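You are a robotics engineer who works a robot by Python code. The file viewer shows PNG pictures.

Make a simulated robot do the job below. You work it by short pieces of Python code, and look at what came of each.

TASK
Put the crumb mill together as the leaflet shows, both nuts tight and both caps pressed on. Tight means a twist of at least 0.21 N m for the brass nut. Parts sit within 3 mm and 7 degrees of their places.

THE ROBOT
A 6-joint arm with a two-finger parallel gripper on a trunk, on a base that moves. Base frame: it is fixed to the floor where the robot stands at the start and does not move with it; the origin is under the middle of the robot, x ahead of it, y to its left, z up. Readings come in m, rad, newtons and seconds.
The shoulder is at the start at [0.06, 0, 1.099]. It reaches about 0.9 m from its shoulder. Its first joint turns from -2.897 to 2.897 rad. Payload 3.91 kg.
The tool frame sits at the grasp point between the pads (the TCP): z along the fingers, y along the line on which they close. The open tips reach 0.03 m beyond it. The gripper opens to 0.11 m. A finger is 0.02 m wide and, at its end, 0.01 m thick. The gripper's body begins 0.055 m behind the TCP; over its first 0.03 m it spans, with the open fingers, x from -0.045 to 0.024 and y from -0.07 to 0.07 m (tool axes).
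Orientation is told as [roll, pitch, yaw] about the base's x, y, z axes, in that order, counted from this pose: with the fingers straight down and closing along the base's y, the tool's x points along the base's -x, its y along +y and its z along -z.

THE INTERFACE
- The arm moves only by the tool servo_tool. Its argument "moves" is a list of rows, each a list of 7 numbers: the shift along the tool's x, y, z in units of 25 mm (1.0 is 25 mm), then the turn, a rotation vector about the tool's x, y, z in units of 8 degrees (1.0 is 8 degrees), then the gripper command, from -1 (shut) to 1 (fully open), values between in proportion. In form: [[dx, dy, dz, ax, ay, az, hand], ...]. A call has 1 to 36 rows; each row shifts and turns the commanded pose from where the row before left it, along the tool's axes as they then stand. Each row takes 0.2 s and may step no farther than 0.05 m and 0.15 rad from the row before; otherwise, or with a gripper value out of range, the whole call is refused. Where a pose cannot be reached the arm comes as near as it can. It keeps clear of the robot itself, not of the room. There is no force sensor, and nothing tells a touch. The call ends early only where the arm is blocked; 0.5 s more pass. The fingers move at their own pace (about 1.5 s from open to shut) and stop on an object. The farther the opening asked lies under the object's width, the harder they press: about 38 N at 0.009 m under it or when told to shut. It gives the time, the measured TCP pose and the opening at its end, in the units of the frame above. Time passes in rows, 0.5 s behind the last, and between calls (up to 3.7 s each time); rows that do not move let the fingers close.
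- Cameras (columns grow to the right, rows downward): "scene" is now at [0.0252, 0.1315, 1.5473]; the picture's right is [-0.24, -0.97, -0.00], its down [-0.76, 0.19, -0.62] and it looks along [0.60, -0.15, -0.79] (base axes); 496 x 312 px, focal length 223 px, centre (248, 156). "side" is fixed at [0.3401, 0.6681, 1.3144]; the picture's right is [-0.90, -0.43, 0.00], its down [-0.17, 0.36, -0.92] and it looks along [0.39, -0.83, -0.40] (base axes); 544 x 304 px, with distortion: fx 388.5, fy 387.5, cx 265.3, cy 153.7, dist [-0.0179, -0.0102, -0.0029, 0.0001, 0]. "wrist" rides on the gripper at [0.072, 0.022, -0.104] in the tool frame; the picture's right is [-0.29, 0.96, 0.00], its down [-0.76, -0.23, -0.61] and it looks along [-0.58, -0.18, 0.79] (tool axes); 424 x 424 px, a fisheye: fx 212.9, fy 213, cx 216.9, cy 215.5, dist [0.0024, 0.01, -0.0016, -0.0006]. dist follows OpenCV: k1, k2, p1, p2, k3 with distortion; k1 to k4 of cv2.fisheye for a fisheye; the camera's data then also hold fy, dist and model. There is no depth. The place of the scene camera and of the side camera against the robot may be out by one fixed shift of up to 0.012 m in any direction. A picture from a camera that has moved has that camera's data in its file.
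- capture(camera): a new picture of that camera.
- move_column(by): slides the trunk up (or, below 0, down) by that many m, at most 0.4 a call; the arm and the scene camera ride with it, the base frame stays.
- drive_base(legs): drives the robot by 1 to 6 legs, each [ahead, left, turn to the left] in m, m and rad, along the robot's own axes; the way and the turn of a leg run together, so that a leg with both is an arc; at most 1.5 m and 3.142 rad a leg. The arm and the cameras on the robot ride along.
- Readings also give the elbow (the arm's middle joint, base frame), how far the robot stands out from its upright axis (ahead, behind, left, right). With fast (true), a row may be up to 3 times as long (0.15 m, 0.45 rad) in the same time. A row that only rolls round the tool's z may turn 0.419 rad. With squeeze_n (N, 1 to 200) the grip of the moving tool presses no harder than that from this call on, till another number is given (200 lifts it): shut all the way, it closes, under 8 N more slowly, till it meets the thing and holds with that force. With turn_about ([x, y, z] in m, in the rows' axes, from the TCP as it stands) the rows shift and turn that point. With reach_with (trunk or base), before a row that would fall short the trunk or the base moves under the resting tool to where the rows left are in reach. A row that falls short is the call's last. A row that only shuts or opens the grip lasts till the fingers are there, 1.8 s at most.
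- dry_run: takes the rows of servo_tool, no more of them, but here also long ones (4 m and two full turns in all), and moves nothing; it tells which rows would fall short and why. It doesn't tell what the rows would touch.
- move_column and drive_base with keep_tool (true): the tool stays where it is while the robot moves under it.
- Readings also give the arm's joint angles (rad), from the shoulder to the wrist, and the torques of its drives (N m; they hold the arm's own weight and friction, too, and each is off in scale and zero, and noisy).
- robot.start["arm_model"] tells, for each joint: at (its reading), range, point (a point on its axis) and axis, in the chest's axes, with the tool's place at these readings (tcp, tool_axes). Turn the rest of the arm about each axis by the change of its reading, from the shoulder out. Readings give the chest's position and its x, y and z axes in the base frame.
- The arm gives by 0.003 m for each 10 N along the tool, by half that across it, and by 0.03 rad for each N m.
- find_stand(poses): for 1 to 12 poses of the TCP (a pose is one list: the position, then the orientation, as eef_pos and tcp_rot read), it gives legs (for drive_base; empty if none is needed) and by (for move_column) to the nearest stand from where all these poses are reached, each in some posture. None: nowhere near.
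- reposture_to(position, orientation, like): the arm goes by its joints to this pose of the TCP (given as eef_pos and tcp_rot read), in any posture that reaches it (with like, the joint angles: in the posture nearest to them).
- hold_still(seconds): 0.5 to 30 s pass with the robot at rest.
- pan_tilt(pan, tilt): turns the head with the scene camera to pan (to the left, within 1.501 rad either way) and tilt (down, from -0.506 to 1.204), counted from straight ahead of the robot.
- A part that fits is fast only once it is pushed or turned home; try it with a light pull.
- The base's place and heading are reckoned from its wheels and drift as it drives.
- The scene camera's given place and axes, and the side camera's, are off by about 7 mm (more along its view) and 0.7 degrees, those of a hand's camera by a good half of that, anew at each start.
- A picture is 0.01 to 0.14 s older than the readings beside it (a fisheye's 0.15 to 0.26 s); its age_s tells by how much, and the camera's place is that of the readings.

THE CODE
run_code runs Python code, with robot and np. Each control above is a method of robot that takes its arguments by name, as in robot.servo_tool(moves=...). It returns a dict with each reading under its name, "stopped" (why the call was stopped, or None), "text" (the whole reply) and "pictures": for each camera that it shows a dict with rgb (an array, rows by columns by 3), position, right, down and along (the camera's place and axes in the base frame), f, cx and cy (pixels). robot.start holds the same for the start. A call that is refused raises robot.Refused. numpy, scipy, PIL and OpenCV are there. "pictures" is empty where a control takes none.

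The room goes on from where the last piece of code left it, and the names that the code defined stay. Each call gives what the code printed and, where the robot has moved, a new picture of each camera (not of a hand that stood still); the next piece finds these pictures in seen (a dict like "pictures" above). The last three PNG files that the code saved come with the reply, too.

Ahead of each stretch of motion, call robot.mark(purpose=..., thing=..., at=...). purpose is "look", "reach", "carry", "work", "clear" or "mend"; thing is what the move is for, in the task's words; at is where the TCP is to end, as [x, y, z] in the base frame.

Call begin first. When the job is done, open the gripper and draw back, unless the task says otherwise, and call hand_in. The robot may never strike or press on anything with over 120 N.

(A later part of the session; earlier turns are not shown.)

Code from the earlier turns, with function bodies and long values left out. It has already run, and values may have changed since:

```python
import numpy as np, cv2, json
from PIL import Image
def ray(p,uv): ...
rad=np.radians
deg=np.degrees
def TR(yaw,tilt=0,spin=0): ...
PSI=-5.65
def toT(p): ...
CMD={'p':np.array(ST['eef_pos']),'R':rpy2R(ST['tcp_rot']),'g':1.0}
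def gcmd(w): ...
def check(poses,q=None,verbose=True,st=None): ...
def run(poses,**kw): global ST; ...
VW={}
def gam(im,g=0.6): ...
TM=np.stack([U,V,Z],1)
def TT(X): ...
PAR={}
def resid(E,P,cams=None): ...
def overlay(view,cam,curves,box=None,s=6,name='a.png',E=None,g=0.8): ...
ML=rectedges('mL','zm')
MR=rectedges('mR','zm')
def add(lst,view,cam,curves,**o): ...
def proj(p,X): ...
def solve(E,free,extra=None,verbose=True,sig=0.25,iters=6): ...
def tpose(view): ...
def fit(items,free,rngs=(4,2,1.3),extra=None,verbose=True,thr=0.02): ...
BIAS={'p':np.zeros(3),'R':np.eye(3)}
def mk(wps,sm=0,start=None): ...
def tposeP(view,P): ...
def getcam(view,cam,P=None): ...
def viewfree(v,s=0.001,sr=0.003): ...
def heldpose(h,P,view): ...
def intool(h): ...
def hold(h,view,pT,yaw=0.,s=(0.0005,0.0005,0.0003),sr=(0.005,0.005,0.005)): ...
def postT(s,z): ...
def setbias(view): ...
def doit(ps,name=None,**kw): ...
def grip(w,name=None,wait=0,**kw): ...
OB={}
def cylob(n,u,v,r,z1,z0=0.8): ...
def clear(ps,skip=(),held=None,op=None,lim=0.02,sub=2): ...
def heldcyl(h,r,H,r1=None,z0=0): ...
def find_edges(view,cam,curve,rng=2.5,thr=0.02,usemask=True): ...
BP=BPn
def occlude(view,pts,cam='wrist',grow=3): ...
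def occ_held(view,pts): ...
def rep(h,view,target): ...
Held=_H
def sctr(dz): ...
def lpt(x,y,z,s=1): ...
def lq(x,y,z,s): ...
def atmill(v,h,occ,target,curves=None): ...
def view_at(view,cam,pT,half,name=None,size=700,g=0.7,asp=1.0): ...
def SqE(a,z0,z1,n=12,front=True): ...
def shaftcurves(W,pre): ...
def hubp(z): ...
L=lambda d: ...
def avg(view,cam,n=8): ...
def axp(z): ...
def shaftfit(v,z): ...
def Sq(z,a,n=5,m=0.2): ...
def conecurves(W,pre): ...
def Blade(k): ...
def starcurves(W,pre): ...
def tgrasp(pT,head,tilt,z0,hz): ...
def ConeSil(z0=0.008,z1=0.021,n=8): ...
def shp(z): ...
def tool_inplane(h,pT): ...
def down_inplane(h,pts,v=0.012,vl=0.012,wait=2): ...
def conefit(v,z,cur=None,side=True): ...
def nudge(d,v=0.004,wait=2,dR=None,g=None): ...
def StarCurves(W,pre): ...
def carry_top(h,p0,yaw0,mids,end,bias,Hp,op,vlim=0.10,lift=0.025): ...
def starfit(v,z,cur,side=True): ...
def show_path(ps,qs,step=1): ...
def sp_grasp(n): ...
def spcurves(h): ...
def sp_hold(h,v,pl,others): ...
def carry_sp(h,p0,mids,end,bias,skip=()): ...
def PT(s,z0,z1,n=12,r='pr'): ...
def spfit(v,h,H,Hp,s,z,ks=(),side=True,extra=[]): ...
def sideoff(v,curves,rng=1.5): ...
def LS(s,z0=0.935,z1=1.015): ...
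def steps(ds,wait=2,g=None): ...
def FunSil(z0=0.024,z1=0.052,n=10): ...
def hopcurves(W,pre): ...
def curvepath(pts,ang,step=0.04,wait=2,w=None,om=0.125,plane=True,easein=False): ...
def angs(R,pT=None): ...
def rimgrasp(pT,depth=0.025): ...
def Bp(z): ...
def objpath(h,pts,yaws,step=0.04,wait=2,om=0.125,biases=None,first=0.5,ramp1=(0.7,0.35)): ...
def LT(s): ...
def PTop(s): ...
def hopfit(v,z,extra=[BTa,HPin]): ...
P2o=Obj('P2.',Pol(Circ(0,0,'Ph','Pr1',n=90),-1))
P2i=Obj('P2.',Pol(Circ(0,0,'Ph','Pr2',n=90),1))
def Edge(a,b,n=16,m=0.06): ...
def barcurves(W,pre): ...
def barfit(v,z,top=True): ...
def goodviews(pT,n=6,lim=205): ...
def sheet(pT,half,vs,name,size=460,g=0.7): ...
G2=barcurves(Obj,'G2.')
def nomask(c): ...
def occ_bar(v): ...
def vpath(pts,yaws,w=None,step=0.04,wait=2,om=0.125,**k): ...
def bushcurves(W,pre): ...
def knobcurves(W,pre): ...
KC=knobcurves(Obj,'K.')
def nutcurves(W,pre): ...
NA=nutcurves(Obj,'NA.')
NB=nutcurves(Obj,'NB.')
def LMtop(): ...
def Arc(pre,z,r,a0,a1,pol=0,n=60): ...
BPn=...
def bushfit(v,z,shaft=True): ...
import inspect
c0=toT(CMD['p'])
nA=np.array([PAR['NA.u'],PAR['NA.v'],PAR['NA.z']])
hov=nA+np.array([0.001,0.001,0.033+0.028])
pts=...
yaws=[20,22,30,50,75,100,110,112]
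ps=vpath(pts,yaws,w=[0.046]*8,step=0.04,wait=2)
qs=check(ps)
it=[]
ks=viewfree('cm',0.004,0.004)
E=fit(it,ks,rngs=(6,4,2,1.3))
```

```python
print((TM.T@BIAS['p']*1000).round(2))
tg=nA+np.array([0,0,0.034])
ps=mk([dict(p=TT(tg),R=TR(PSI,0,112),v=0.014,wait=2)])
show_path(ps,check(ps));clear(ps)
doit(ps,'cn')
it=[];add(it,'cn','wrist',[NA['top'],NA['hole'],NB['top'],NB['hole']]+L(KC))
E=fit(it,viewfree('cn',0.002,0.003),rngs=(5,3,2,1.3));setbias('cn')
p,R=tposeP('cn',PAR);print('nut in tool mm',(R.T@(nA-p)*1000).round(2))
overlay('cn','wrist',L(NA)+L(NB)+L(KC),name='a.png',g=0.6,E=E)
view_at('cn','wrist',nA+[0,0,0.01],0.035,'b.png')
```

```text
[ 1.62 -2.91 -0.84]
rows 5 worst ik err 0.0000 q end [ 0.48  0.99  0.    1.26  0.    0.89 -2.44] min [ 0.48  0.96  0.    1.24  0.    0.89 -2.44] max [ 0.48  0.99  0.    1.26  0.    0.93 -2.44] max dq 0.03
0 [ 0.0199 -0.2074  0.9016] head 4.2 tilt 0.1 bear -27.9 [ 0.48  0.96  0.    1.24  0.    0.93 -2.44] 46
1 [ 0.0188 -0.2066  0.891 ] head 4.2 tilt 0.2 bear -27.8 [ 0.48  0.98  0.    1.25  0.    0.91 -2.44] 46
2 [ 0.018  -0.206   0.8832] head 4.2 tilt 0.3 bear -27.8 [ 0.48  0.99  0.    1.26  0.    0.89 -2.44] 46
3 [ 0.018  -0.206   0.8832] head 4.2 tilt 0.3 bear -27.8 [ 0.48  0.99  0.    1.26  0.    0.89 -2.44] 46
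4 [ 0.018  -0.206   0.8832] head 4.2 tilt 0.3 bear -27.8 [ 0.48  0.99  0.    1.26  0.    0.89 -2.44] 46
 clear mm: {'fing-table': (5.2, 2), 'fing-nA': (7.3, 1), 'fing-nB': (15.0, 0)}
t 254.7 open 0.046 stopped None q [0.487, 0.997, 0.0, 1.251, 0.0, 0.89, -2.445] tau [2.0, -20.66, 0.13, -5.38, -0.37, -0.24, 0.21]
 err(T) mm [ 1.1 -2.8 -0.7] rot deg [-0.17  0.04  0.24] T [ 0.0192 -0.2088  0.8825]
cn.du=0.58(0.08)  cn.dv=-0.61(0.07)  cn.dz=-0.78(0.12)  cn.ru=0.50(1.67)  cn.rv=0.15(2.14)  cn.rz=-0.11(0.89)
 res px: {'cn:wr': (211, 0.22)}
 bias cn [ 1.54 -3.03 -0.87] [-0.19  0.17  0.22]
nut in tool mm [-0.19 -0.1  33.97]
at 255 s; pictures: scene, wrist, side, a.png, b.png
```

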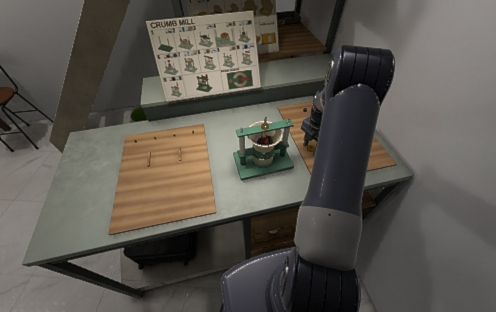

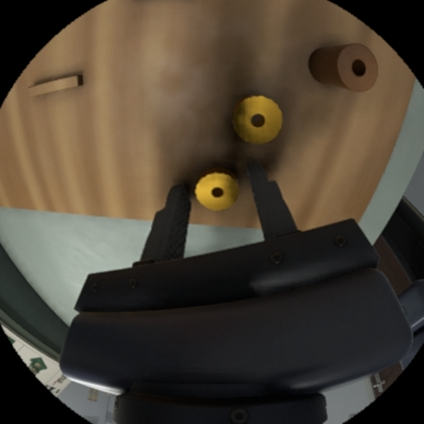

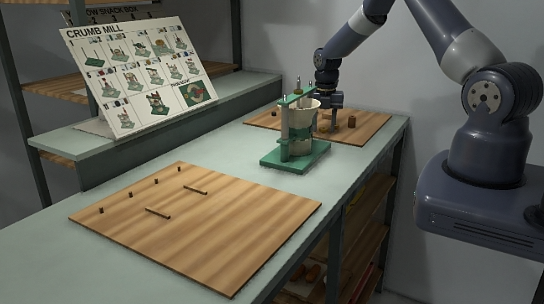

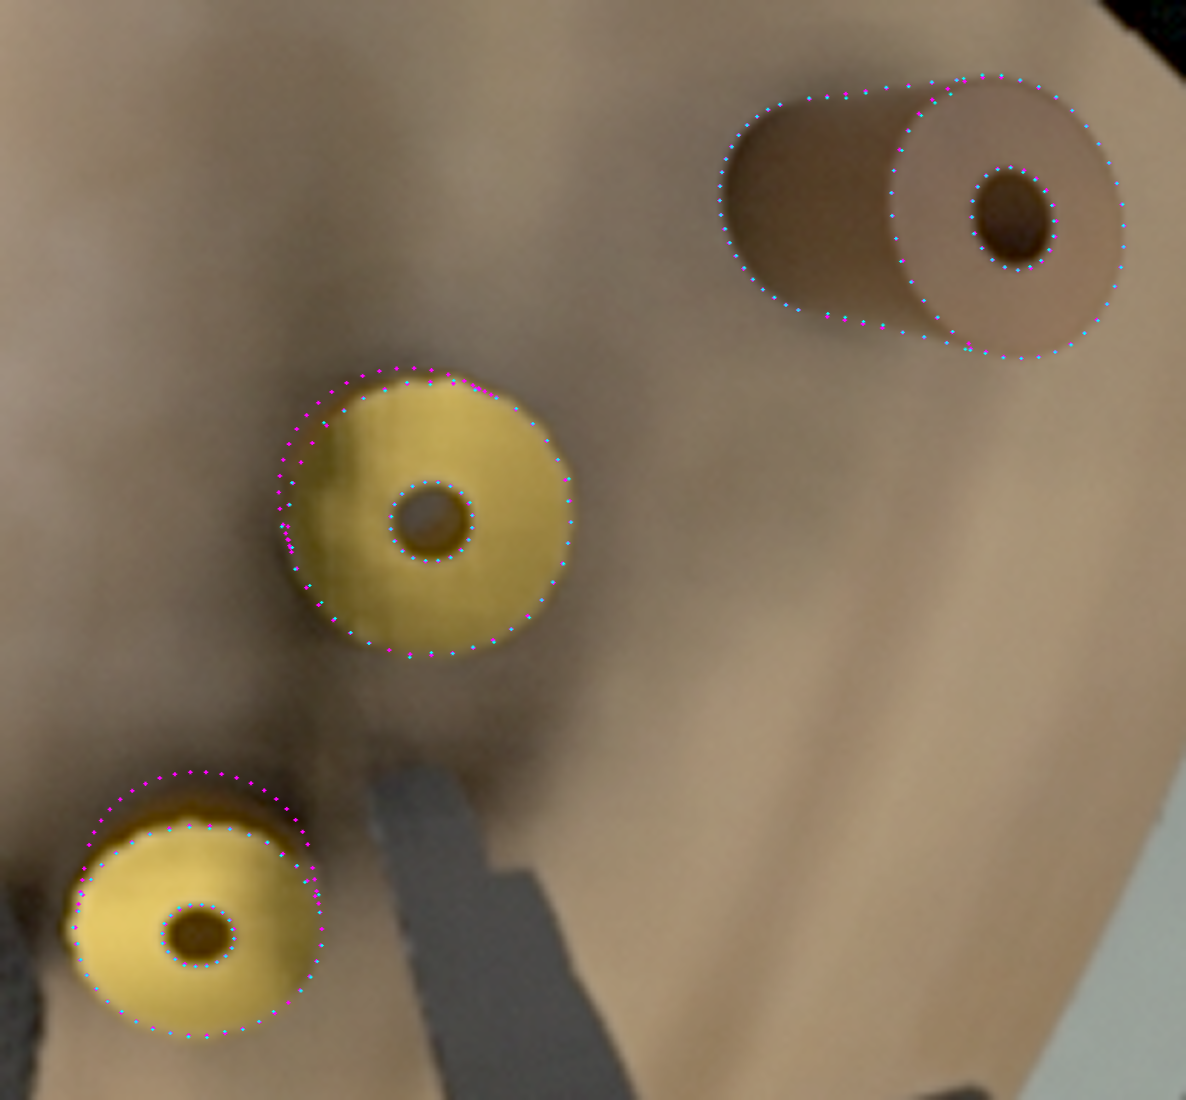

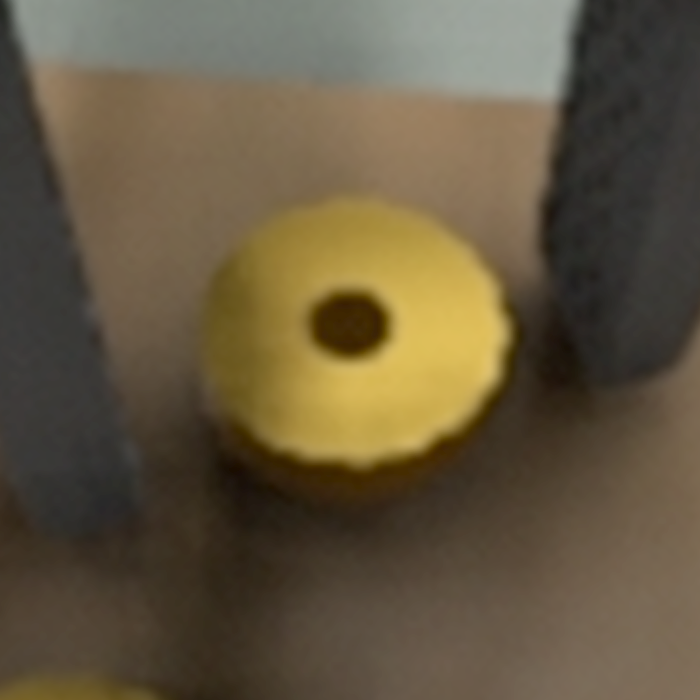

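```python
grip(0,'co',squeeze_n=16)
it=[];add(it,'co','wrist',[NB['top'],NB['hole']]+L(KC))
E=fit(it,viewfree('co',0.002,0.003),rngs=(5,3,2,1.3));setbias('co')
p,R=tposeP('co',PAR);o=R.T@(nA-p);print(o)
ks=hold('hn','co',nA,yaw=rad(112),s=(0.001,0.001,0.0003))
HN=nutcurves(Held,'hn')
it2=[];add(it2,'co','wrist',[nomask(HN['top']),nomask(HN['hole'])])
E2=fit(it2,ks,rngs=(3,2,1.3));print(intool('hn'))
overlay('co','wrist',[HN['top'],HN['hole']],name='a.png',g=0.6,E=E2)
```

```text
t 256.2 open 0.0288 stopped None q [0.487, 0.993, 0.0, 1.257, 0.002, 0.883, -2.447] tau [2.38, -20.79, 0.26, -5.43, -0.27, -0.28, 0.19]
 err(T) mm [ 0.8 -2.6 -0.4] rot deg [-0.24 -0.1   0.24] T [ 0.0188 -0.2087  0.8828]
co.du=0.86(0.12)  co.dv=0.20(0.09)  co.dz=-1.28(0.22)  co.ru=2.37(2.02)  co.rv=2.99(2.25)  co.rz=-1.52(1.27)
 res px: {'co:wr': (153, 0.19)}
 bias co [ 1.42 -2.98 -0.31] [-0.17 -0.02  0.14]
[-0.0001 -0.0001  0.0345]
held hn origin in tool [-0.0001 -0.0001  0.0345]
hn.x=0.14(0.19)  hn.y=-0.03(0.12)  hn.z=-0.04(0.27)  hn.rx=-0.61(4.87)  hn.ry=0.66(4.59)  hn.rz=-0.00(5.00)
 res px: {'co:wr': (40, 0.16)}
(array([-0.0003, -0.0001,  0.0346]), array([[-1.    , -0.0001,  0.0036],
       [-0.0001,  1.    , -0.0031],
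       [-0.0036, -0.0031, -1.    ]]))
at 256 s; pictures: scene, wrist, side, a.png
```

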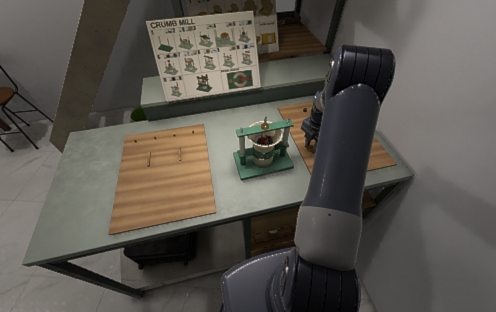

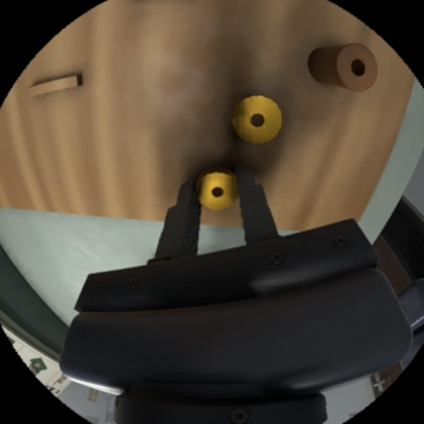

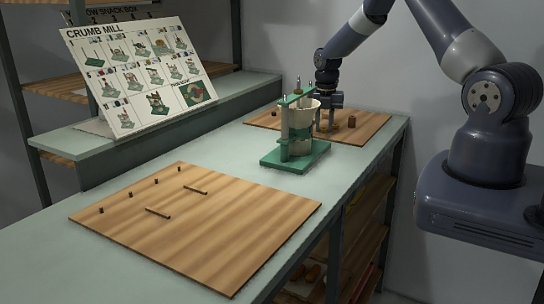

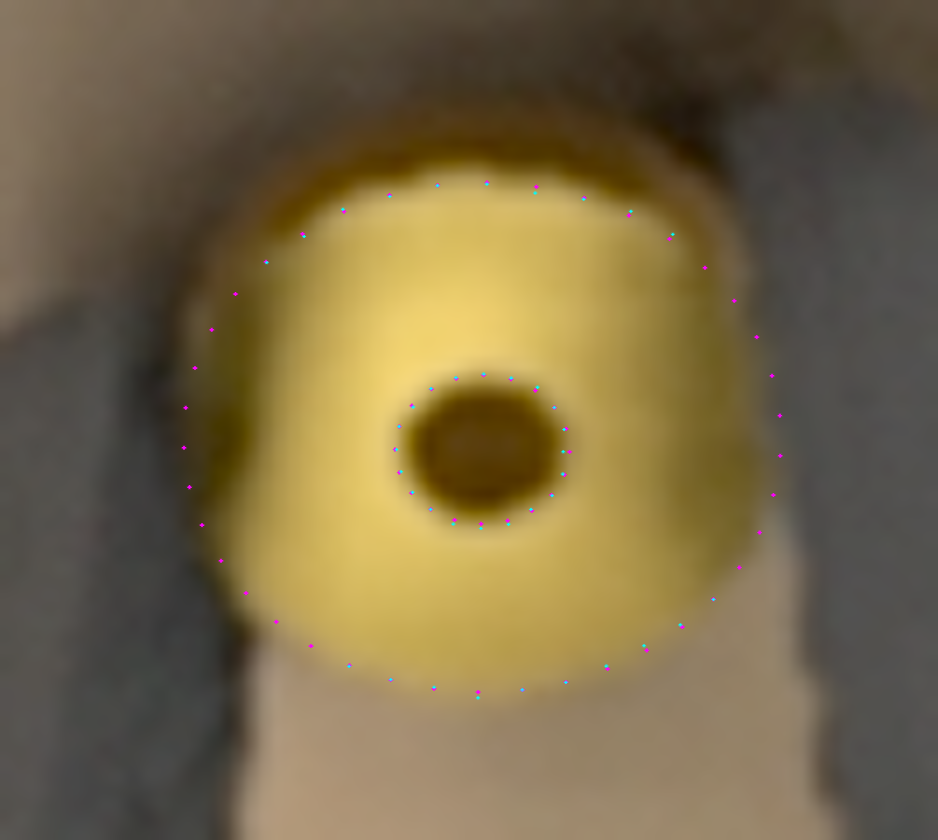

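```python
OB.pop('nA',None)
HNp=heldcyl('hn',0.0152,0.015)
pR=postT(-1,1.046);print(pR)
p0,_=heldpose('hn',PAR,'co')
b0=BIAS['p'].copy();b1=TM@np.array([0.0003,-0.0012,0.0002])
pts=[p0,p0+[0,0,0.04],[0.019,-0.198,0.97],[0.0178,-0.160,1.055],[0.0168,-0.115,1.088],pR+[0,0,0.037]]
ps=objpath('hn',pts,[112,113,120,130,138,140],biases=[b0,b0,(b0+b1)/2,b1,b1,b1])
qs=check(ps);show_path(ps,qs);clear(ps,held=HNp,op=0.029,lim=0.03)
robot.mark(purpose='carry',thing='brass nut',at=[float(x) for x in TT(postT(-1,1.029+0.0346))])
doit(ps,'cp')
Image.fromarray(cv2.resize(gam(VW['cp']['wrist']['rgb'],0.7),None,fx=2.5,fy=2.5,interpolation=cv2.INTER_CUBIC)).save('b.png')
overlay('cp','wrist',[P2o,P2i,PTop(-1),HN['top'],HN['hole']]+L(G2),name='a.png',g=0.6);print(G2.keys(),MR.keys())
```

```text
[ 0.0166 -0.0871  1.046 ]
rows 11 worst ik err 0.0000 q end [ 0.27  0.55  0.    1.24  0.    1.35 -2.71] min [ 0.27  0.55  0.    1.19  0.    0.93 -2.73] max [ 0.48  0.95  0.    1.26  0.    1.37 -2.45] max dq 0.08
0 [ 0.018  -0.206   0.9032] head 4.5 tilt 0.3 bear -27.8 [ 0.48  0.95  0.    1.26  0.    0.93 -2.45] 0
1 [ 0.018  -0.2053  0.9431] head 8.3 tilt 0.3 bear -27.8 [ 0.48  0.88  0.    1.25  0.    1.01 -2.48] 0
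2 [ 0.0181 -0.2002  0.9827] head 14.1 tilt 0.3 bear -27.3 [ 0.47  0.82  0.    1.23  0.    1.09 -2.53] 0
3 [ 0.018  -0.192   1.0217] head 19.3 tilt 0.3 bear -26.5 [ 0.46  0.75  0.    1.22  0.    1.17 -2.59] 0
4 [ 0.0178 -0.1777  1.0589] head 22.6 tilt 0.3 bear -25.1 [ 0.44  0.69  0.    1.2   0.    1.25 -2.63] 0
5 [ 0.0174 -0.1565  1.0926] head 26.6 tilt 0.3 bear -22.9 [ 0.4   0.63  0.    1.19  0.    1.32 -2.68] 0
6 [ 0.0166 -0.1269  1.1189] head 31.1 tilt 0.3 bear -19.8 [ 0.35  0.58  0.    1.19  0.    1.37 -2.73] 0
7 [ 0.0163 -0.0996  1.1212] head 33.3 tilt 0.3 bear -16.9 [ 0.29  0.55  0.    1.22  0.    1.36 -2.72] 0
8 [ 0.0163 -0.0862  1.1174] head 33.8 tilt 0.3 bear -15.4 [ 0.27  0.55  0.    1.24  0.    1.35 -2.71] 0
9 [ 0.0163 -0.0862  1.1174] head 33.8 tilt 0.3 bear -15.4 [ 0.27  0.55  0.    1.24  0.    1.35 -2.71] 0
10 [ 0.0163 -0.0862  1.1174] head 33.8 tilt 0.3 bear -15.4 [ 0.27  0.55  0.    1.24  0.    1.35 -2.71] 0
 clear mm: {'held-table': (11.2, 0), 'fing-table': (15.7, 0), 'fing-nB': (18.3, 0), 'held-nB': (25.4, 0)}
t 258.7 open 0.0288 stopped None q [0.271, 0.55, 0.0, 1.243, 0.003, 1.347, -2.712] tau [1.62, -15.41, 0.29, -7.83, -0.44, -0.15, 0.21]
 err(T) mm [-1.3 -1.  -0.8] rot deg [-0.03  0.15  0.03] T [ 0.015  -0.0872  1.1166]
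dict_keys(['hp', 'sidept', 'endpt', 'sidepb', 'endpb', 'hm', 'sidemt', 'endmt', 'sidemb', 'endmb', 'hc']) dict_keys(['far', 'near', 'left', 'right'])
at 259 s; pictures: scene, wrist, side, b.png, a.png
```

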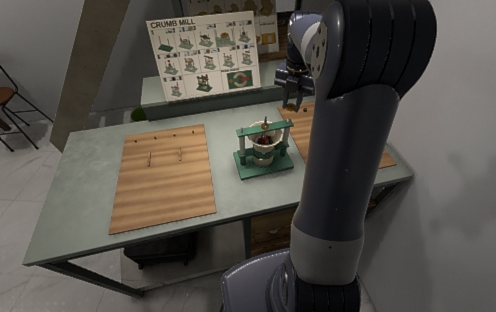

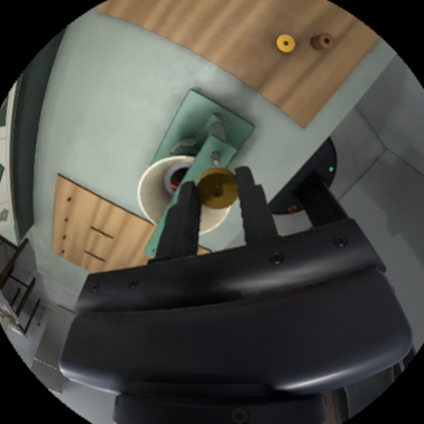

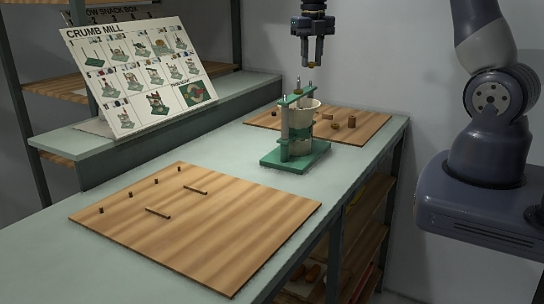

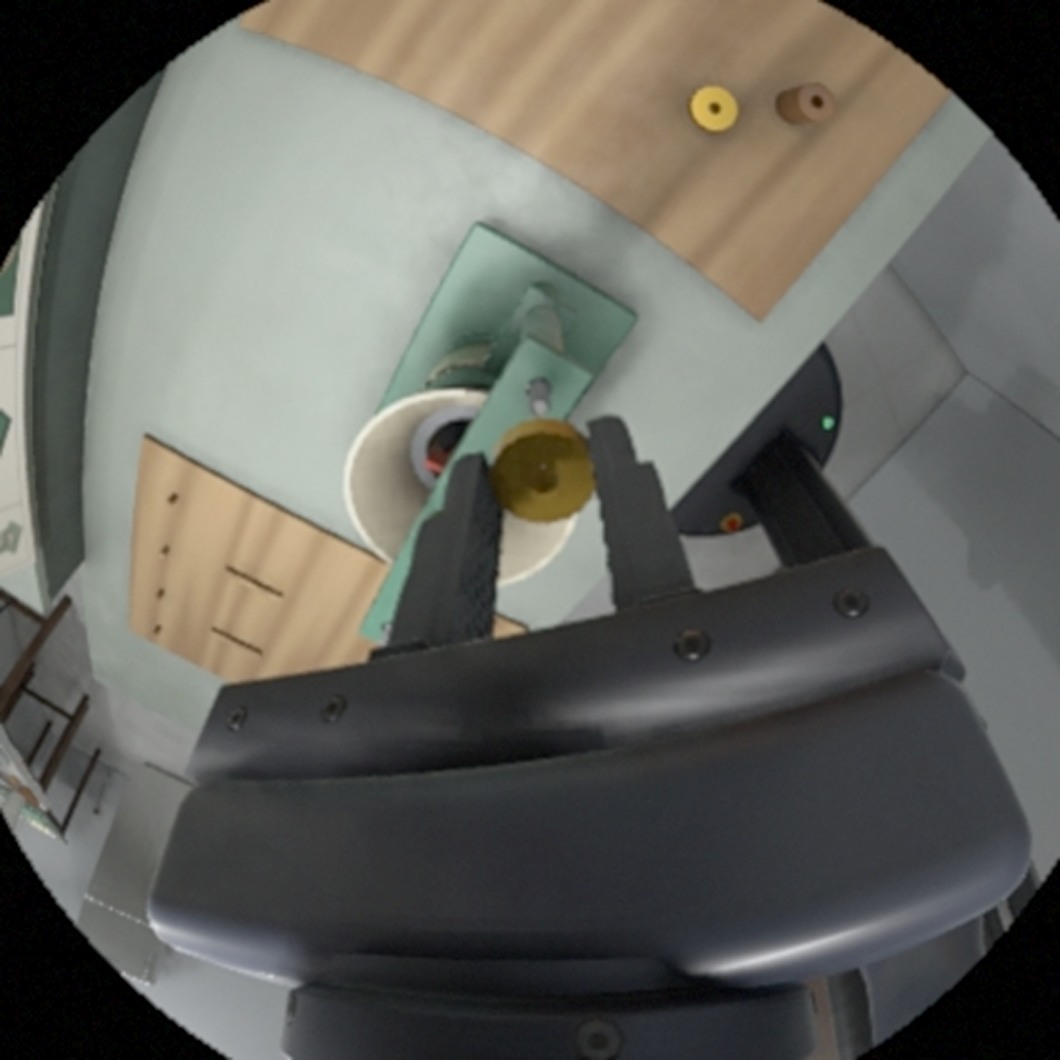

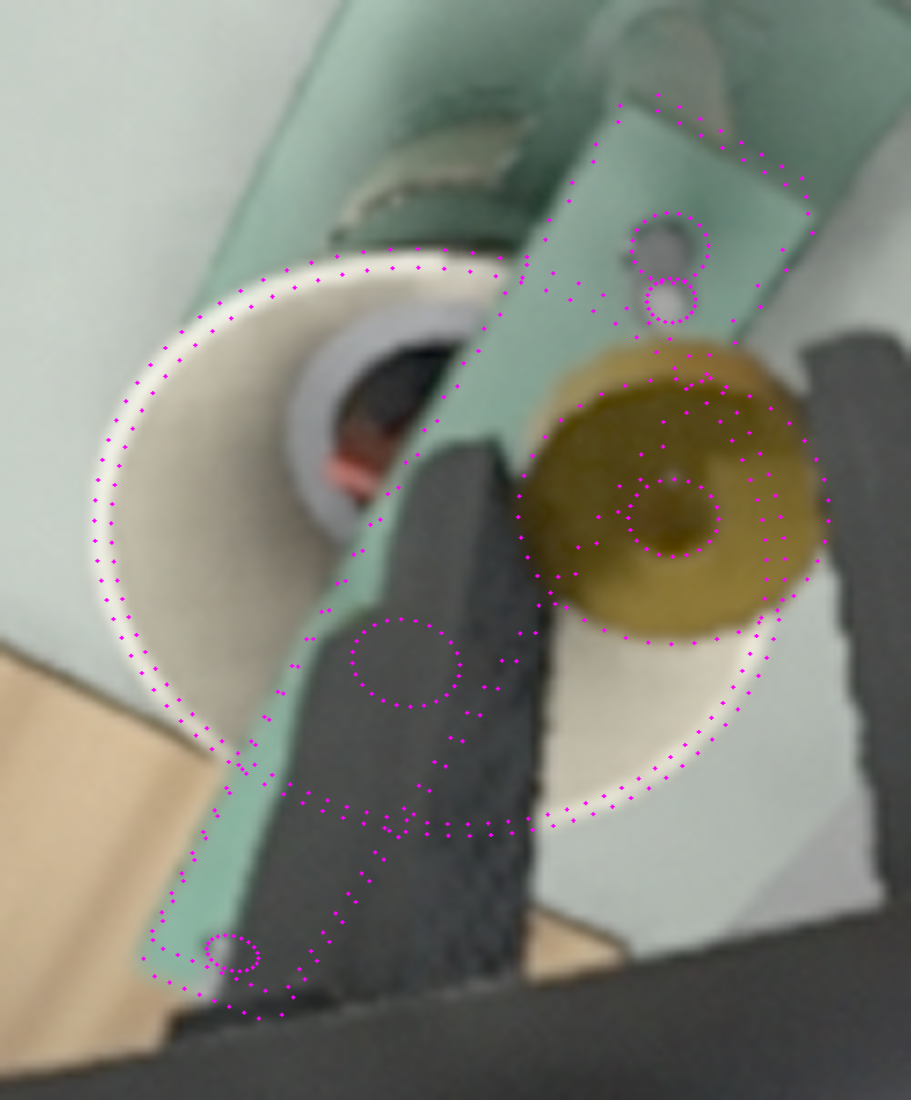

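```python
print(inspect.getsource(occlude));print(len(BPn));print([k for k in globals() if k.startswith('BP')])
def nutfit(v,s,z,h='hn',Hp=None,lm=None,show=True,rn=(3,2)):
    Hp=HNp if Hp is None else Hp
    VW[v].pop('occ_wrist',None);occ_bar(v);occ_held(v,Hp)
    it=[];add(it,v,'wrist',[P2o,P2i]+(lm or []))
    E=fit(it,viewfree(v,0.002,0.003),rngs=rn,verbose=False)
    VW[v].pop('occ_wrist',None);occ_held(v,Hp)
    Eb=lambda r:[dict(find_edges(v,'wrist',G2[k],r,0.008),w=1.5) for k in(['sidemt','endmt','sidept'] if s<0 else ['sidemt','endpt','sidept'])]
    for r in(1.5,1.2):
        VW[v].pop('occ_wrist',None);occ_held(v,Hp);E1=Eb(r);occ_bar(v)
        E0=[dict(find_edges(v,'wrist',c,r,0.02),w=1) for c in [P2o,P2i]+(lm or [])]
        solve(E0+E1,viewfree(v),None,r==1.2,sig=0.3)
    print(' res',[(len(r),round(float(np.median(r)),2),round(float(np.std(r)),2)) for r in resid(E0+E1,PAR) if len(r)])
    setbias(v);rep(h,v,postT(s,z));return E0+E1
lmR=[MR['left'],MR['near'],NB['top'],KC['top']]
print(KC.keys())
E=nutfit('cp',-1,1.046,lm=lmR)
overlay('cp','wrist',[P2o,P2i,PTop(-1),HN['top'],HN['hole']]+L(G2)+lmR+BPn,name='a.png',g=0.6,E=E)
c=getcam('cp','wrist');uv=proj(c,TT(pR[None]))[0];x,y=int(uv[0]),int(uv[1])
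overlay('cp','wrist',[PTop(-1),G2['hm'],G2['endmt'],G2['sidemt'],G2['sidept'],HN['top'],HN['hole']],box=(x-28,y-32,x+28,y+52),s=13,name='b.png',g=0.8)
```

```text
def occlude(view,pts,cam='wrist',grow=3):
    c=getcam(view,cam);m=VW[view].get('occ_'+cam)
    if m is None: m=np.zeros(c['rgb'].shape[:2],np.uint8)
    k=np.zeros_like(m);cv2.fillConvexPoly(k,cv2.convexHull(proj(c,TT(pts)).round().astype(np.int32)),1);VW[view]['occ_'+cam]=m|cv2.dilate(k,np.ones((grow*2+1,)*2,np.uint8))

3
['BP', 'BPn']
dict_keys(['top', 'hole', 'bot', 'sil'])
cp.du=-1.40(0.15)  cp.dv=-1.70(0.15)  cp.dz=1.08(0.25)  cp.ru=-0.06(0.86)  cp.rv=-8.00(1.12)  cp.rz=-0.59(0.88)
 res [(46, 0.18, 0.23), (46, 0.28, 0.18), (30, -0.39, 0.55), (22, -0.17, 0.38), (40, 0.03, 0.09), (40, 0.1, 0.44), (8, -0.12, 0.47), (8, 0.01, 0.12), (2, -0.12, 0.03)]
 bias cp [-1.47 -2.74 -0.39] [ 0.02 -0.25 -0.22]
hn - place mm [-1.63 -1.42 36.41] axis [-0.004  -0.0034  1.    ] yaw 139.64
at 259 s; pictures: a.png, b.png
```

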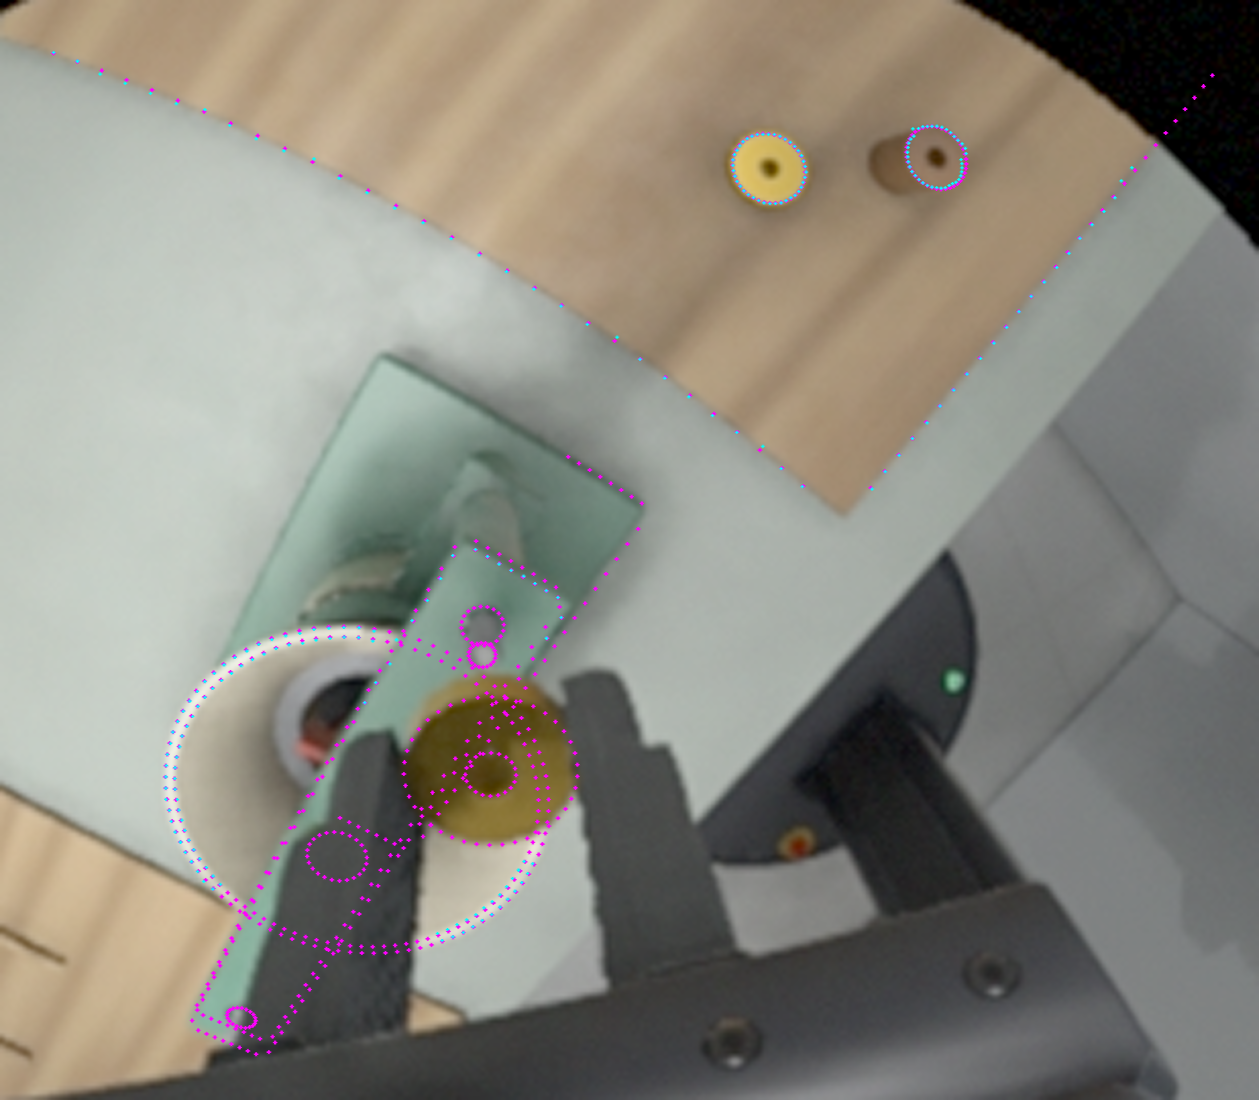

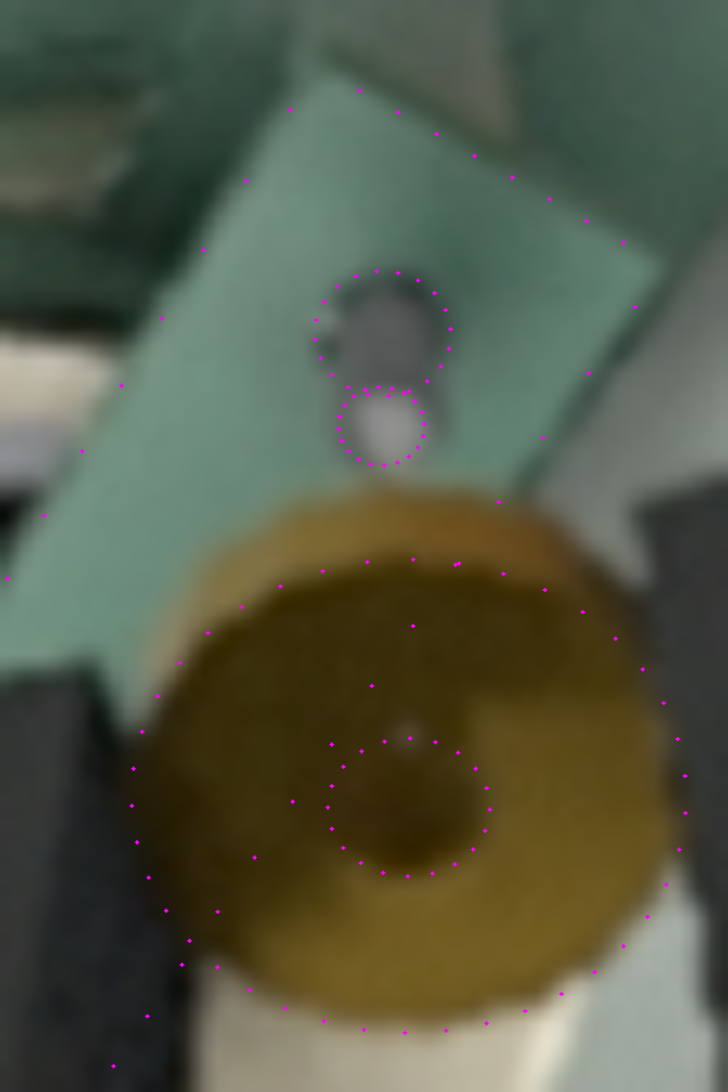

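```python
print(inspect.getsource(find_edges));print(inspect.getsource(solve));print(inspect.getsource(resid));print(BP.keys() if isinstance(BP,dict) else len(BP))
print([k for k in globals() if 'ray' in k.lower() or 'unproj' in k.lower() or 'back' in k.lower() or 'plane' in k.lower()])
VW['cp'].pop('occ_wrist',None);occ_held('cp',HNp)
c=getcam('cp','wrist')
im=c['rgb'].astype(float)
np.set_printoptions(linewidth=220)
print(uv)
print(im[y-12:y+6,x-7:x+9,0].astype(int))
print((im[y-12:y+6,x-7:x+9,1]-im[y-12:y+6,x-7:x+9,0]).astype(int))
```

```text
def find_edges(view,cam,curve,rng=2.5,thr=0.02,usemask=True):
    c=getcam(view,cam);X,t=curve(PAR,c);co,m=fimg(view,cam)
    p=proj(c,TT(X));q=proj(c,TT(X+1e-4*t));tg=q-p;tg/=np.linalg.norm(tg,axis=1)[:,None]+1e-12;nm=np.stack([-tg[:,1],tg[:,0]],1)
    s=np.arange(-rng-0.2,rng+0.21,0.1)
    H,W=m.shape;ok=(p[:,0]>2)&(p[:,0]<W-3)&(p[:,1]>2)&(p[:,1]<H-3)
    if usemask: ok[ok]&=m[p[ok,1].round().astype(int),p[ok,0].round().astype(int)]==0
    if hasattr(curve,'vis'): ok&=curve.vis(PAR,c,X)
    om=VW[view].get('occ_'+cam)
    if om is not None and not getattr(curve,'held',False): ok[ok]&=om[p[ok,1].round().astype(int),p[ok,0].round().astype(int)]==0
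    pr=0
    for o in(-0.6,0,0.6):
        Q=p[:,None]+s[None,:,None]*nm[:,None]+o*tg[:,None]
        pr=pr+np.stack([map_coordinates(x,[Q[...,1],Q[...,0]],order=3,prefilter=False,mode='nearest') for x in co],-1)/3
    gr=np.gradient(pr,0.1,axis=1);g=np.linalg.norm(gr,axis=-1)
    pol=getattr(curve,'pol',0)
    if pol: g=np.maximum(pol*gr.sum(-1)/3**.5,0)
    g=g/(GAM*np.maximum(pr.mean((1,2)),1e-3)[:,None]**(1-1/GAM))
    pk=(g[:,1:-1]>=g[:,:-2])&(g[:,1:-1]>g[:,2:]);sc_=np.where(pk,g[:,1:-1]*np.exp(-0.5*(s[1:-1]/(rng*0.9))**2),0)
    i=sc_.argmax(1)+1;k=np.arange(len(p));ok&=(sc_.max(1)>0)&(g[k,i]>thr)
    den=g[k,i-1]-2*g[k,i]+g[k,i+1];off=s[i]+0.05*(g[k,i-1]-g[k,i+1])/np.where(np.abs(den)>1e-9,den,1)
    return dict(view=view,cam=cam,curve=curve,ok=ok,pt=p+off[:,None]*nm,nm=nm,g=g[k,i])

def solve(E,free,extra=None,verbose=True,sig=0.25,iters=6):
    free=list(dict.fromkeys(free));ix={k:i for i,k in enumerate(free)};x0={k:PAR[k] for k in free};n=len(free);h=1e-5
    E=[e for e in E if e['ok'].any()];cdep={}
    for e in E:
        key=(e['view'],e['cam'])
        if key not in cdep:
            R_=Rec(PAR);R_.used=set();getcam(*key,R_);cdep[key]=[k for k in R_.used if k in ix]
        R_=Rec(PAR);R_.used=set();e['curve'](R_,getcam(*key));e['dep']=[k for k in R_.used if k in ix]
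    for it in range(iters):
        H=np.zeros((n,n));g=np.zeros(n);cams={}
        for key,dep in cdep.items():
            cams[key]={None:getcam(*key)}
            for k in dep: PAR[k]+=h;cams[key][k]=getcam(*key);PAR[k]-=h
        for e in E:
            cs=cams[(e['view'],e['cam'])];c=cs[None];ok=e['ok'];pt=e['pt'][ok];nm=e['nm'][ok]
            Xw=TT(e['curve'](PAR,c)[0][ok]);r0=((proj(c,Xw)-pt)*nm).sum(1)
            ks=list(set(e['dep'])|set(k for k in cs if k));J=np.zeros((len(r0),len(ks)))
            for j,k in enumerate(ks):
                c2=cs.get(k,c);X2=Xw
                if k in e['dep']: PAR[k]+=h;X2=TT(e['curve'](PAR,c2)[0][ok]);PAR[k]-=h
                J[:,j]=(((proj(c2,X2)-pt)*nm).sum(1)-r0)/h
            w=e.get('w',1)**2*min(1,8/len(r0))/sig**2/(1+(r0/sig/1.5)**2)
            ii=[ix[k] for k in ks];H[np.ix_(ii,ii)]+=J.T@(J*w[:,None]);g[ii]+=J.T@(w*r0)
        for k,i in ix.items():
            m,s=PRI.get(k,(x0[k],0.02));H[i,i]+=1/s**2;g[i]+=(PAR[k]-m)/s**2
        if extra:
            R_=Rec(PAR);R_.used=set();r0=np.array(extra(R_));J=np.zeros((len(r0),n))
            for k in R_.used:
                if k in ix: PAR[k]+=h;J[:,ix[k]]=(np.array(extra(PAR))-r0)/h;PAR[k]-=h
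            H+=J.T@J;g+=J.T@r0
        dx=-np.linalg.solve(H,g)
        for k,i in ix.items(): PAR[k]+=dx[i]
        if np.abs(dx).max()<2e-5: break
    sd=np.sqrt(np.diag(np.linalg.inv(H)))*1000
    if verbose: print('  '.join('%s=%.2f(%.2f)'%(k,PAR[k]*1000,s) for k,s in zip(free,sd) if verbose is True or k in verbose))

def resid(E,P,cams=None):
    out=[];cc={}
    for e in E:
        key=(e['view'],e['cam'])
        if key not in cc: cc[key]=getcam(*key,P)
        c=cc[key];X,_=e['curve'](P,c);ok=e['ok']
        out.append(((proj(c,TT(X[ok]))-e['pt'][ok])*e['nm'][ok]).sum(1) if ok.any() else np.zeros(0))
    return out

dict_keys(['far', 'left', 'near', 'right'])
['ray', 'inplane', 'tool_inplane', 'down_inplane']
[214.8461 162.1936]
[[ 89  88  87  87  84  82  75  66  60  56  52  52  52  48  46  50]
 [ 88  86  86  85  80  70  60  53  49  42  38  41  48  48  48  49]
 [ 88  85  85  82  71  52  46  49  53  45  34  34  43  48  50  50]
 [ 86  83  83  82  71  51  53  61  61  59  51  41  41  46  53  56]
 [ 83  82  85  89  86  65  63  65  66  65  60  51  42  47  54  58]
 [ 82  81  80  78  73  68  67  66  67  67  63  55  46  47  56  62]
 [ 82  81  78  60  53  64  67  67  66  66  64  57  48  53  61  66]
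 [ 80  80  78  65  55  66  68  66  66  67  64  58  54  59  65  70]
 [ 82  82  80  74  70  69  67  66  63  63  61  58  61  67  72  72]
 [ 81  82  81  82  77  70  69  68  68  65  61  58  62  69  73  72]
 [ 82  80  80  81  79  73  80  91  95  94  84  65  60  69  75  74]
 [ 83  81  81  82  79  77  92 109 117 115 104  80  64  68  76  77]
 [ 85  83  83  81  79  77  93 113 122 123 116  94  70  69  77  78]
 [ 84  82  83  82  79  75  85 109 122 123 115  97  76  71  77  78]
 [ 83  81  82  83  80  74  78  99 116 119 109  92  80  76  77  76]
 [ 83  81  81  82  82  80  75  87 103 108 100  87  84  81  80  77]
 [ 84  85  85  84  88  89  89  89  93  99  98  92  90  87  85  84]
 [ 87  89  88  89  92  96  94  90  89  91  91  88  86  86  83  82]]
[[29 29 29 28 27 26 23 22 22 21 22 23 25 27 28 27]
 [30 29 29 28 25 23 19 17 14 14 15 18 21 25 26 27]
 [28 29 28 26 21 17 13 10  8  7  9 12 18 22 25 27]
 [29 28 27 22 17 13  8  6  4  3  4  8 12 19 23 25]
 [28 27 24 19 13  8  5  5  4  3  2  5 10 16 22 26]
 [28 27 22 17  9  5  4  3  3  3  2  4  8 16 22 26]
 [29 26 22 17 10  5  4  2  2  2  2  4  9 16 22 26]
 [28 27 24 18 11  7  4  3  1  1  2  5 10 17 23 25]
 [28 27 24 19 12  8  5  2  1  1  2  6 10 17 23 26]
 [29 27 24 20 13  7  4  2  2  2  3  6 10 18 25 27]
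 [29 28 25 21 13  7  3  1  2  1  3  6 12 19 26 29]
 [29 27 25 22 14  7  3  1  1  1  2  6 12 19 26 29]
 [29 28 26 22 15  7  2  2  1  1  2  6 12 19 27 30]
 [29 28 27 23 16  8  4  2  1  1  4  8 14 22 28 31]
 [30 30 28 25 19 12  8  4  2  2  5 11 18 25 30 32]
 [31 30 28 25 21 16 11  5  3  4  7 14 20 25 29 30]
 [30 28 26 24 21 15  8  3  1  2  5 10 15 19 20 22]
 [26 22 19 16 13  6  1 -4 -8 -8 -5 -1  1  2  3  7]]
at 259 s; pictures: none, as the robot has not moved
```

```python
def backz(view,uv,z):
    c=getcam(view,'wrist');out=[]
    for p,zz in zip(np.atleast_2d(uv),np.broadcast_to(z,len(np.atleast_2d(uv)))):
        X=np.array([c['T'][0],c['T'][1],zz],float);
        d=ray(c,p);d=d[1] if isinstance(d,tuple) else d;d=TM.T@np.ravel(d)
        out.append(c['T']+d*(zz-c['T'][2])/d[2])
    return np.array(out)
def templ(e,maxr=1.0):
    c=getcam(e['view'],'wrist');X,t=e['curve'](PAR,c);ok=e['ok'].copy()
    r=((proj(c,TT(X))-e['pt'])*e['nm']).sum(1);ok&=np.abs(r)<maxr
    if not ok.any(): return None
    Y=backz(e['view'],e['pt'][ok],X[ok,2]);tt=t[ok]
    f=lambda P,c:(Y,tt);f.pol=getattr(e['curve'],'pol',0);return f
def dense(curve,k=3):
    def f(P,c):
        X,t=curve(P,c);s=np.arange(len(X));s2=np.linspace(0,len(X)-1,k*len(X))
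        return np.stack([np.interp(s2,s,X[:,i]) for i in range(3)],1),np.stack([np.interp(s2,s,t[:,i]) for i in range(3)],1)
    f.pol=getattr(curve,'pol',0);return f
def mktempl(v,near,far,Hp):
    VW[v].pop('occ_wrist',None);occ_held(v,Hp);E1=[find_edges(v,'wrist',c,1.3,0.012) for c in near]
    occ_bar(v);E0=[find_edges(v,'wrist',c,1.3,0.015) for c in far]
    return [t for t in map(templ,E1) if t],[t for t in map(templ,E0) if t]
def tfit(v,TP,Hp,target,h='hn',rn=(3,2,1.3,1.0)):
    ks=viewfree(v,0.002,0.004)
    for r in rn:
        VW[v].pop('occ_wrist',None);occ_held(v,Hp);E1=[dict(find_edges(v,'wrist',c,min(r,2),0.012),w=1.5) for c in TP[0]] if r<2.5 else []
        occ_bar(v);E0=[dict(find_edges(v,'wrist',c,r,0.015),w=1) for c in TP[1]]
        solve(E0+E1,ks,None,r==rn[-1],sig=max(0.2,r/5))
    print(' res',[(len(r),round(float(np.median(r)),2),round(float(np.std(r)),2)) for r in resid(E0+E1,PAR) if len(r)])
    setbias(v);rep(h,v,target);return E0+E1
pR2=backz('cp',uv+np.array([0.35,0.15]),1.046)[0];print(pR2,(pR2-pR)*1000,backz('cp',uv,1.046)-pR)
TPR=mktempl('cp',[dense(G2[k]) for k in('sidemt','endmt','sidept')],[P2o,P2i,MR['left'],MR['near'],NB['top'],BP['far'],BP['right'],BP['near'],ML['right'],ML['far']],HNp)
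overlay('cp','wrist',TPR[0]+TPR[1],name='a.png')
it2=[];add(it2,'cp','wrist',[nomask(HN['top'])],thr=0.008)
E2=[dict(find_edges('cp','wrist',c,1.5,0.008),w=1) for c in(HN['top'],)];print([(len(r),r.round(1)) for r in resid(E2,PAR)])
```

```text
[ 0.0163 -0.0871  1.046 ] [-0.3426 -0.0435  0.    ] [[-0.  0.  0.]]
[(21, array([-0. , -0.4, -0.1, -0.1, -0.1, -1.6, -0.4, -0. , -0.1, -0.3, -0.3, -0.2, -0.4, -0. , -0.5, -0.2, -0.3, -0.2, -0. ,  0.1,  0. ]))]
at 259 s; pictures: a.png
```

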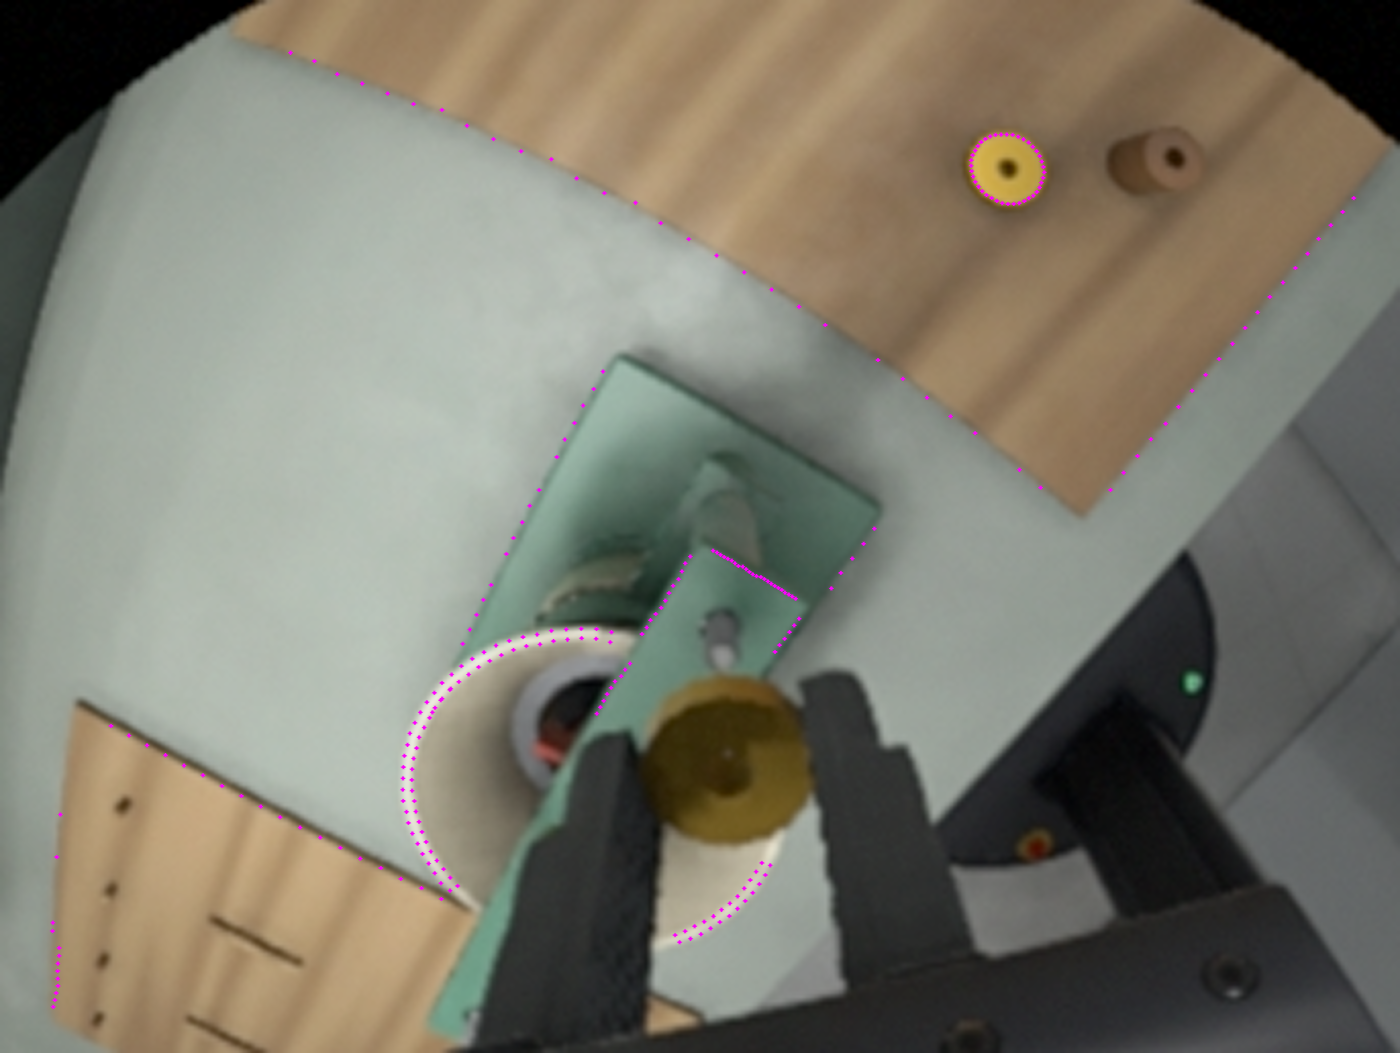

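```python
doit(steps([(0.8,0.9,-10),(1.1,1.3,-23),(1.1,1.3,-31),(1.1,1.3,-34.2)],wait=2),'cq')
E=tfit('cq',TPR,HNp,pR2)
overlay('cq','wrist',TPR[0]+TPR[1],name='a.png',E=E);view_at('cq','side',pR+[0,0,0.005],0.03,'b.png',size=600)
view_at('cq','wrist',pR+[0,0,0.005],0.025,'c.png',size=600)
```

```text
t 260.0 open 0.0288 stopped None q [0.265, 0.586, 0.0, 1.292, 0.003, 1.262, -2.707] tau [1.95, -16.54, 0.22, -7.03, -0.33, -0.13, 0.18]
 err(T) mm [ 0.4 -0.1 -0.4] rot deg [-0.03  0.15  0.03] T [ 0.0178 -0.085   1.0828]
cq.du=-0.45(0.07)  cq.dv=-0.21(0.08)  cq.dz=-0.02(0.13)  cq.ru=-0.28(0.41)  cq.rv=-5.65(0.44)  cq.rz=0.97(0.40)
 res [(38, 0.0, 0.2), (39, -0.11, 0.2), (28, -0.06, 0.14), (20, -0.06, 0.19), (40, 0.01, 0.12), (16, 0.07, 0.12), (5, 0.07, 0.14), (18, 0.04, 0.27), (13, 0.09, 0.38), (6, 0.04, 0.25), (22, 0.08, 0.5)]
 bias cq [ 1.51 -1.28  0.4 ] [ 0.   -0.11 -0.25]
hn - place mm [2.71 1.36 3.  ] axis [-0.0016 -0.0029  1.    ] yaw 139.61
at 260 s; pictures: scene, wrist, side, a.png, b.png, c.png
```

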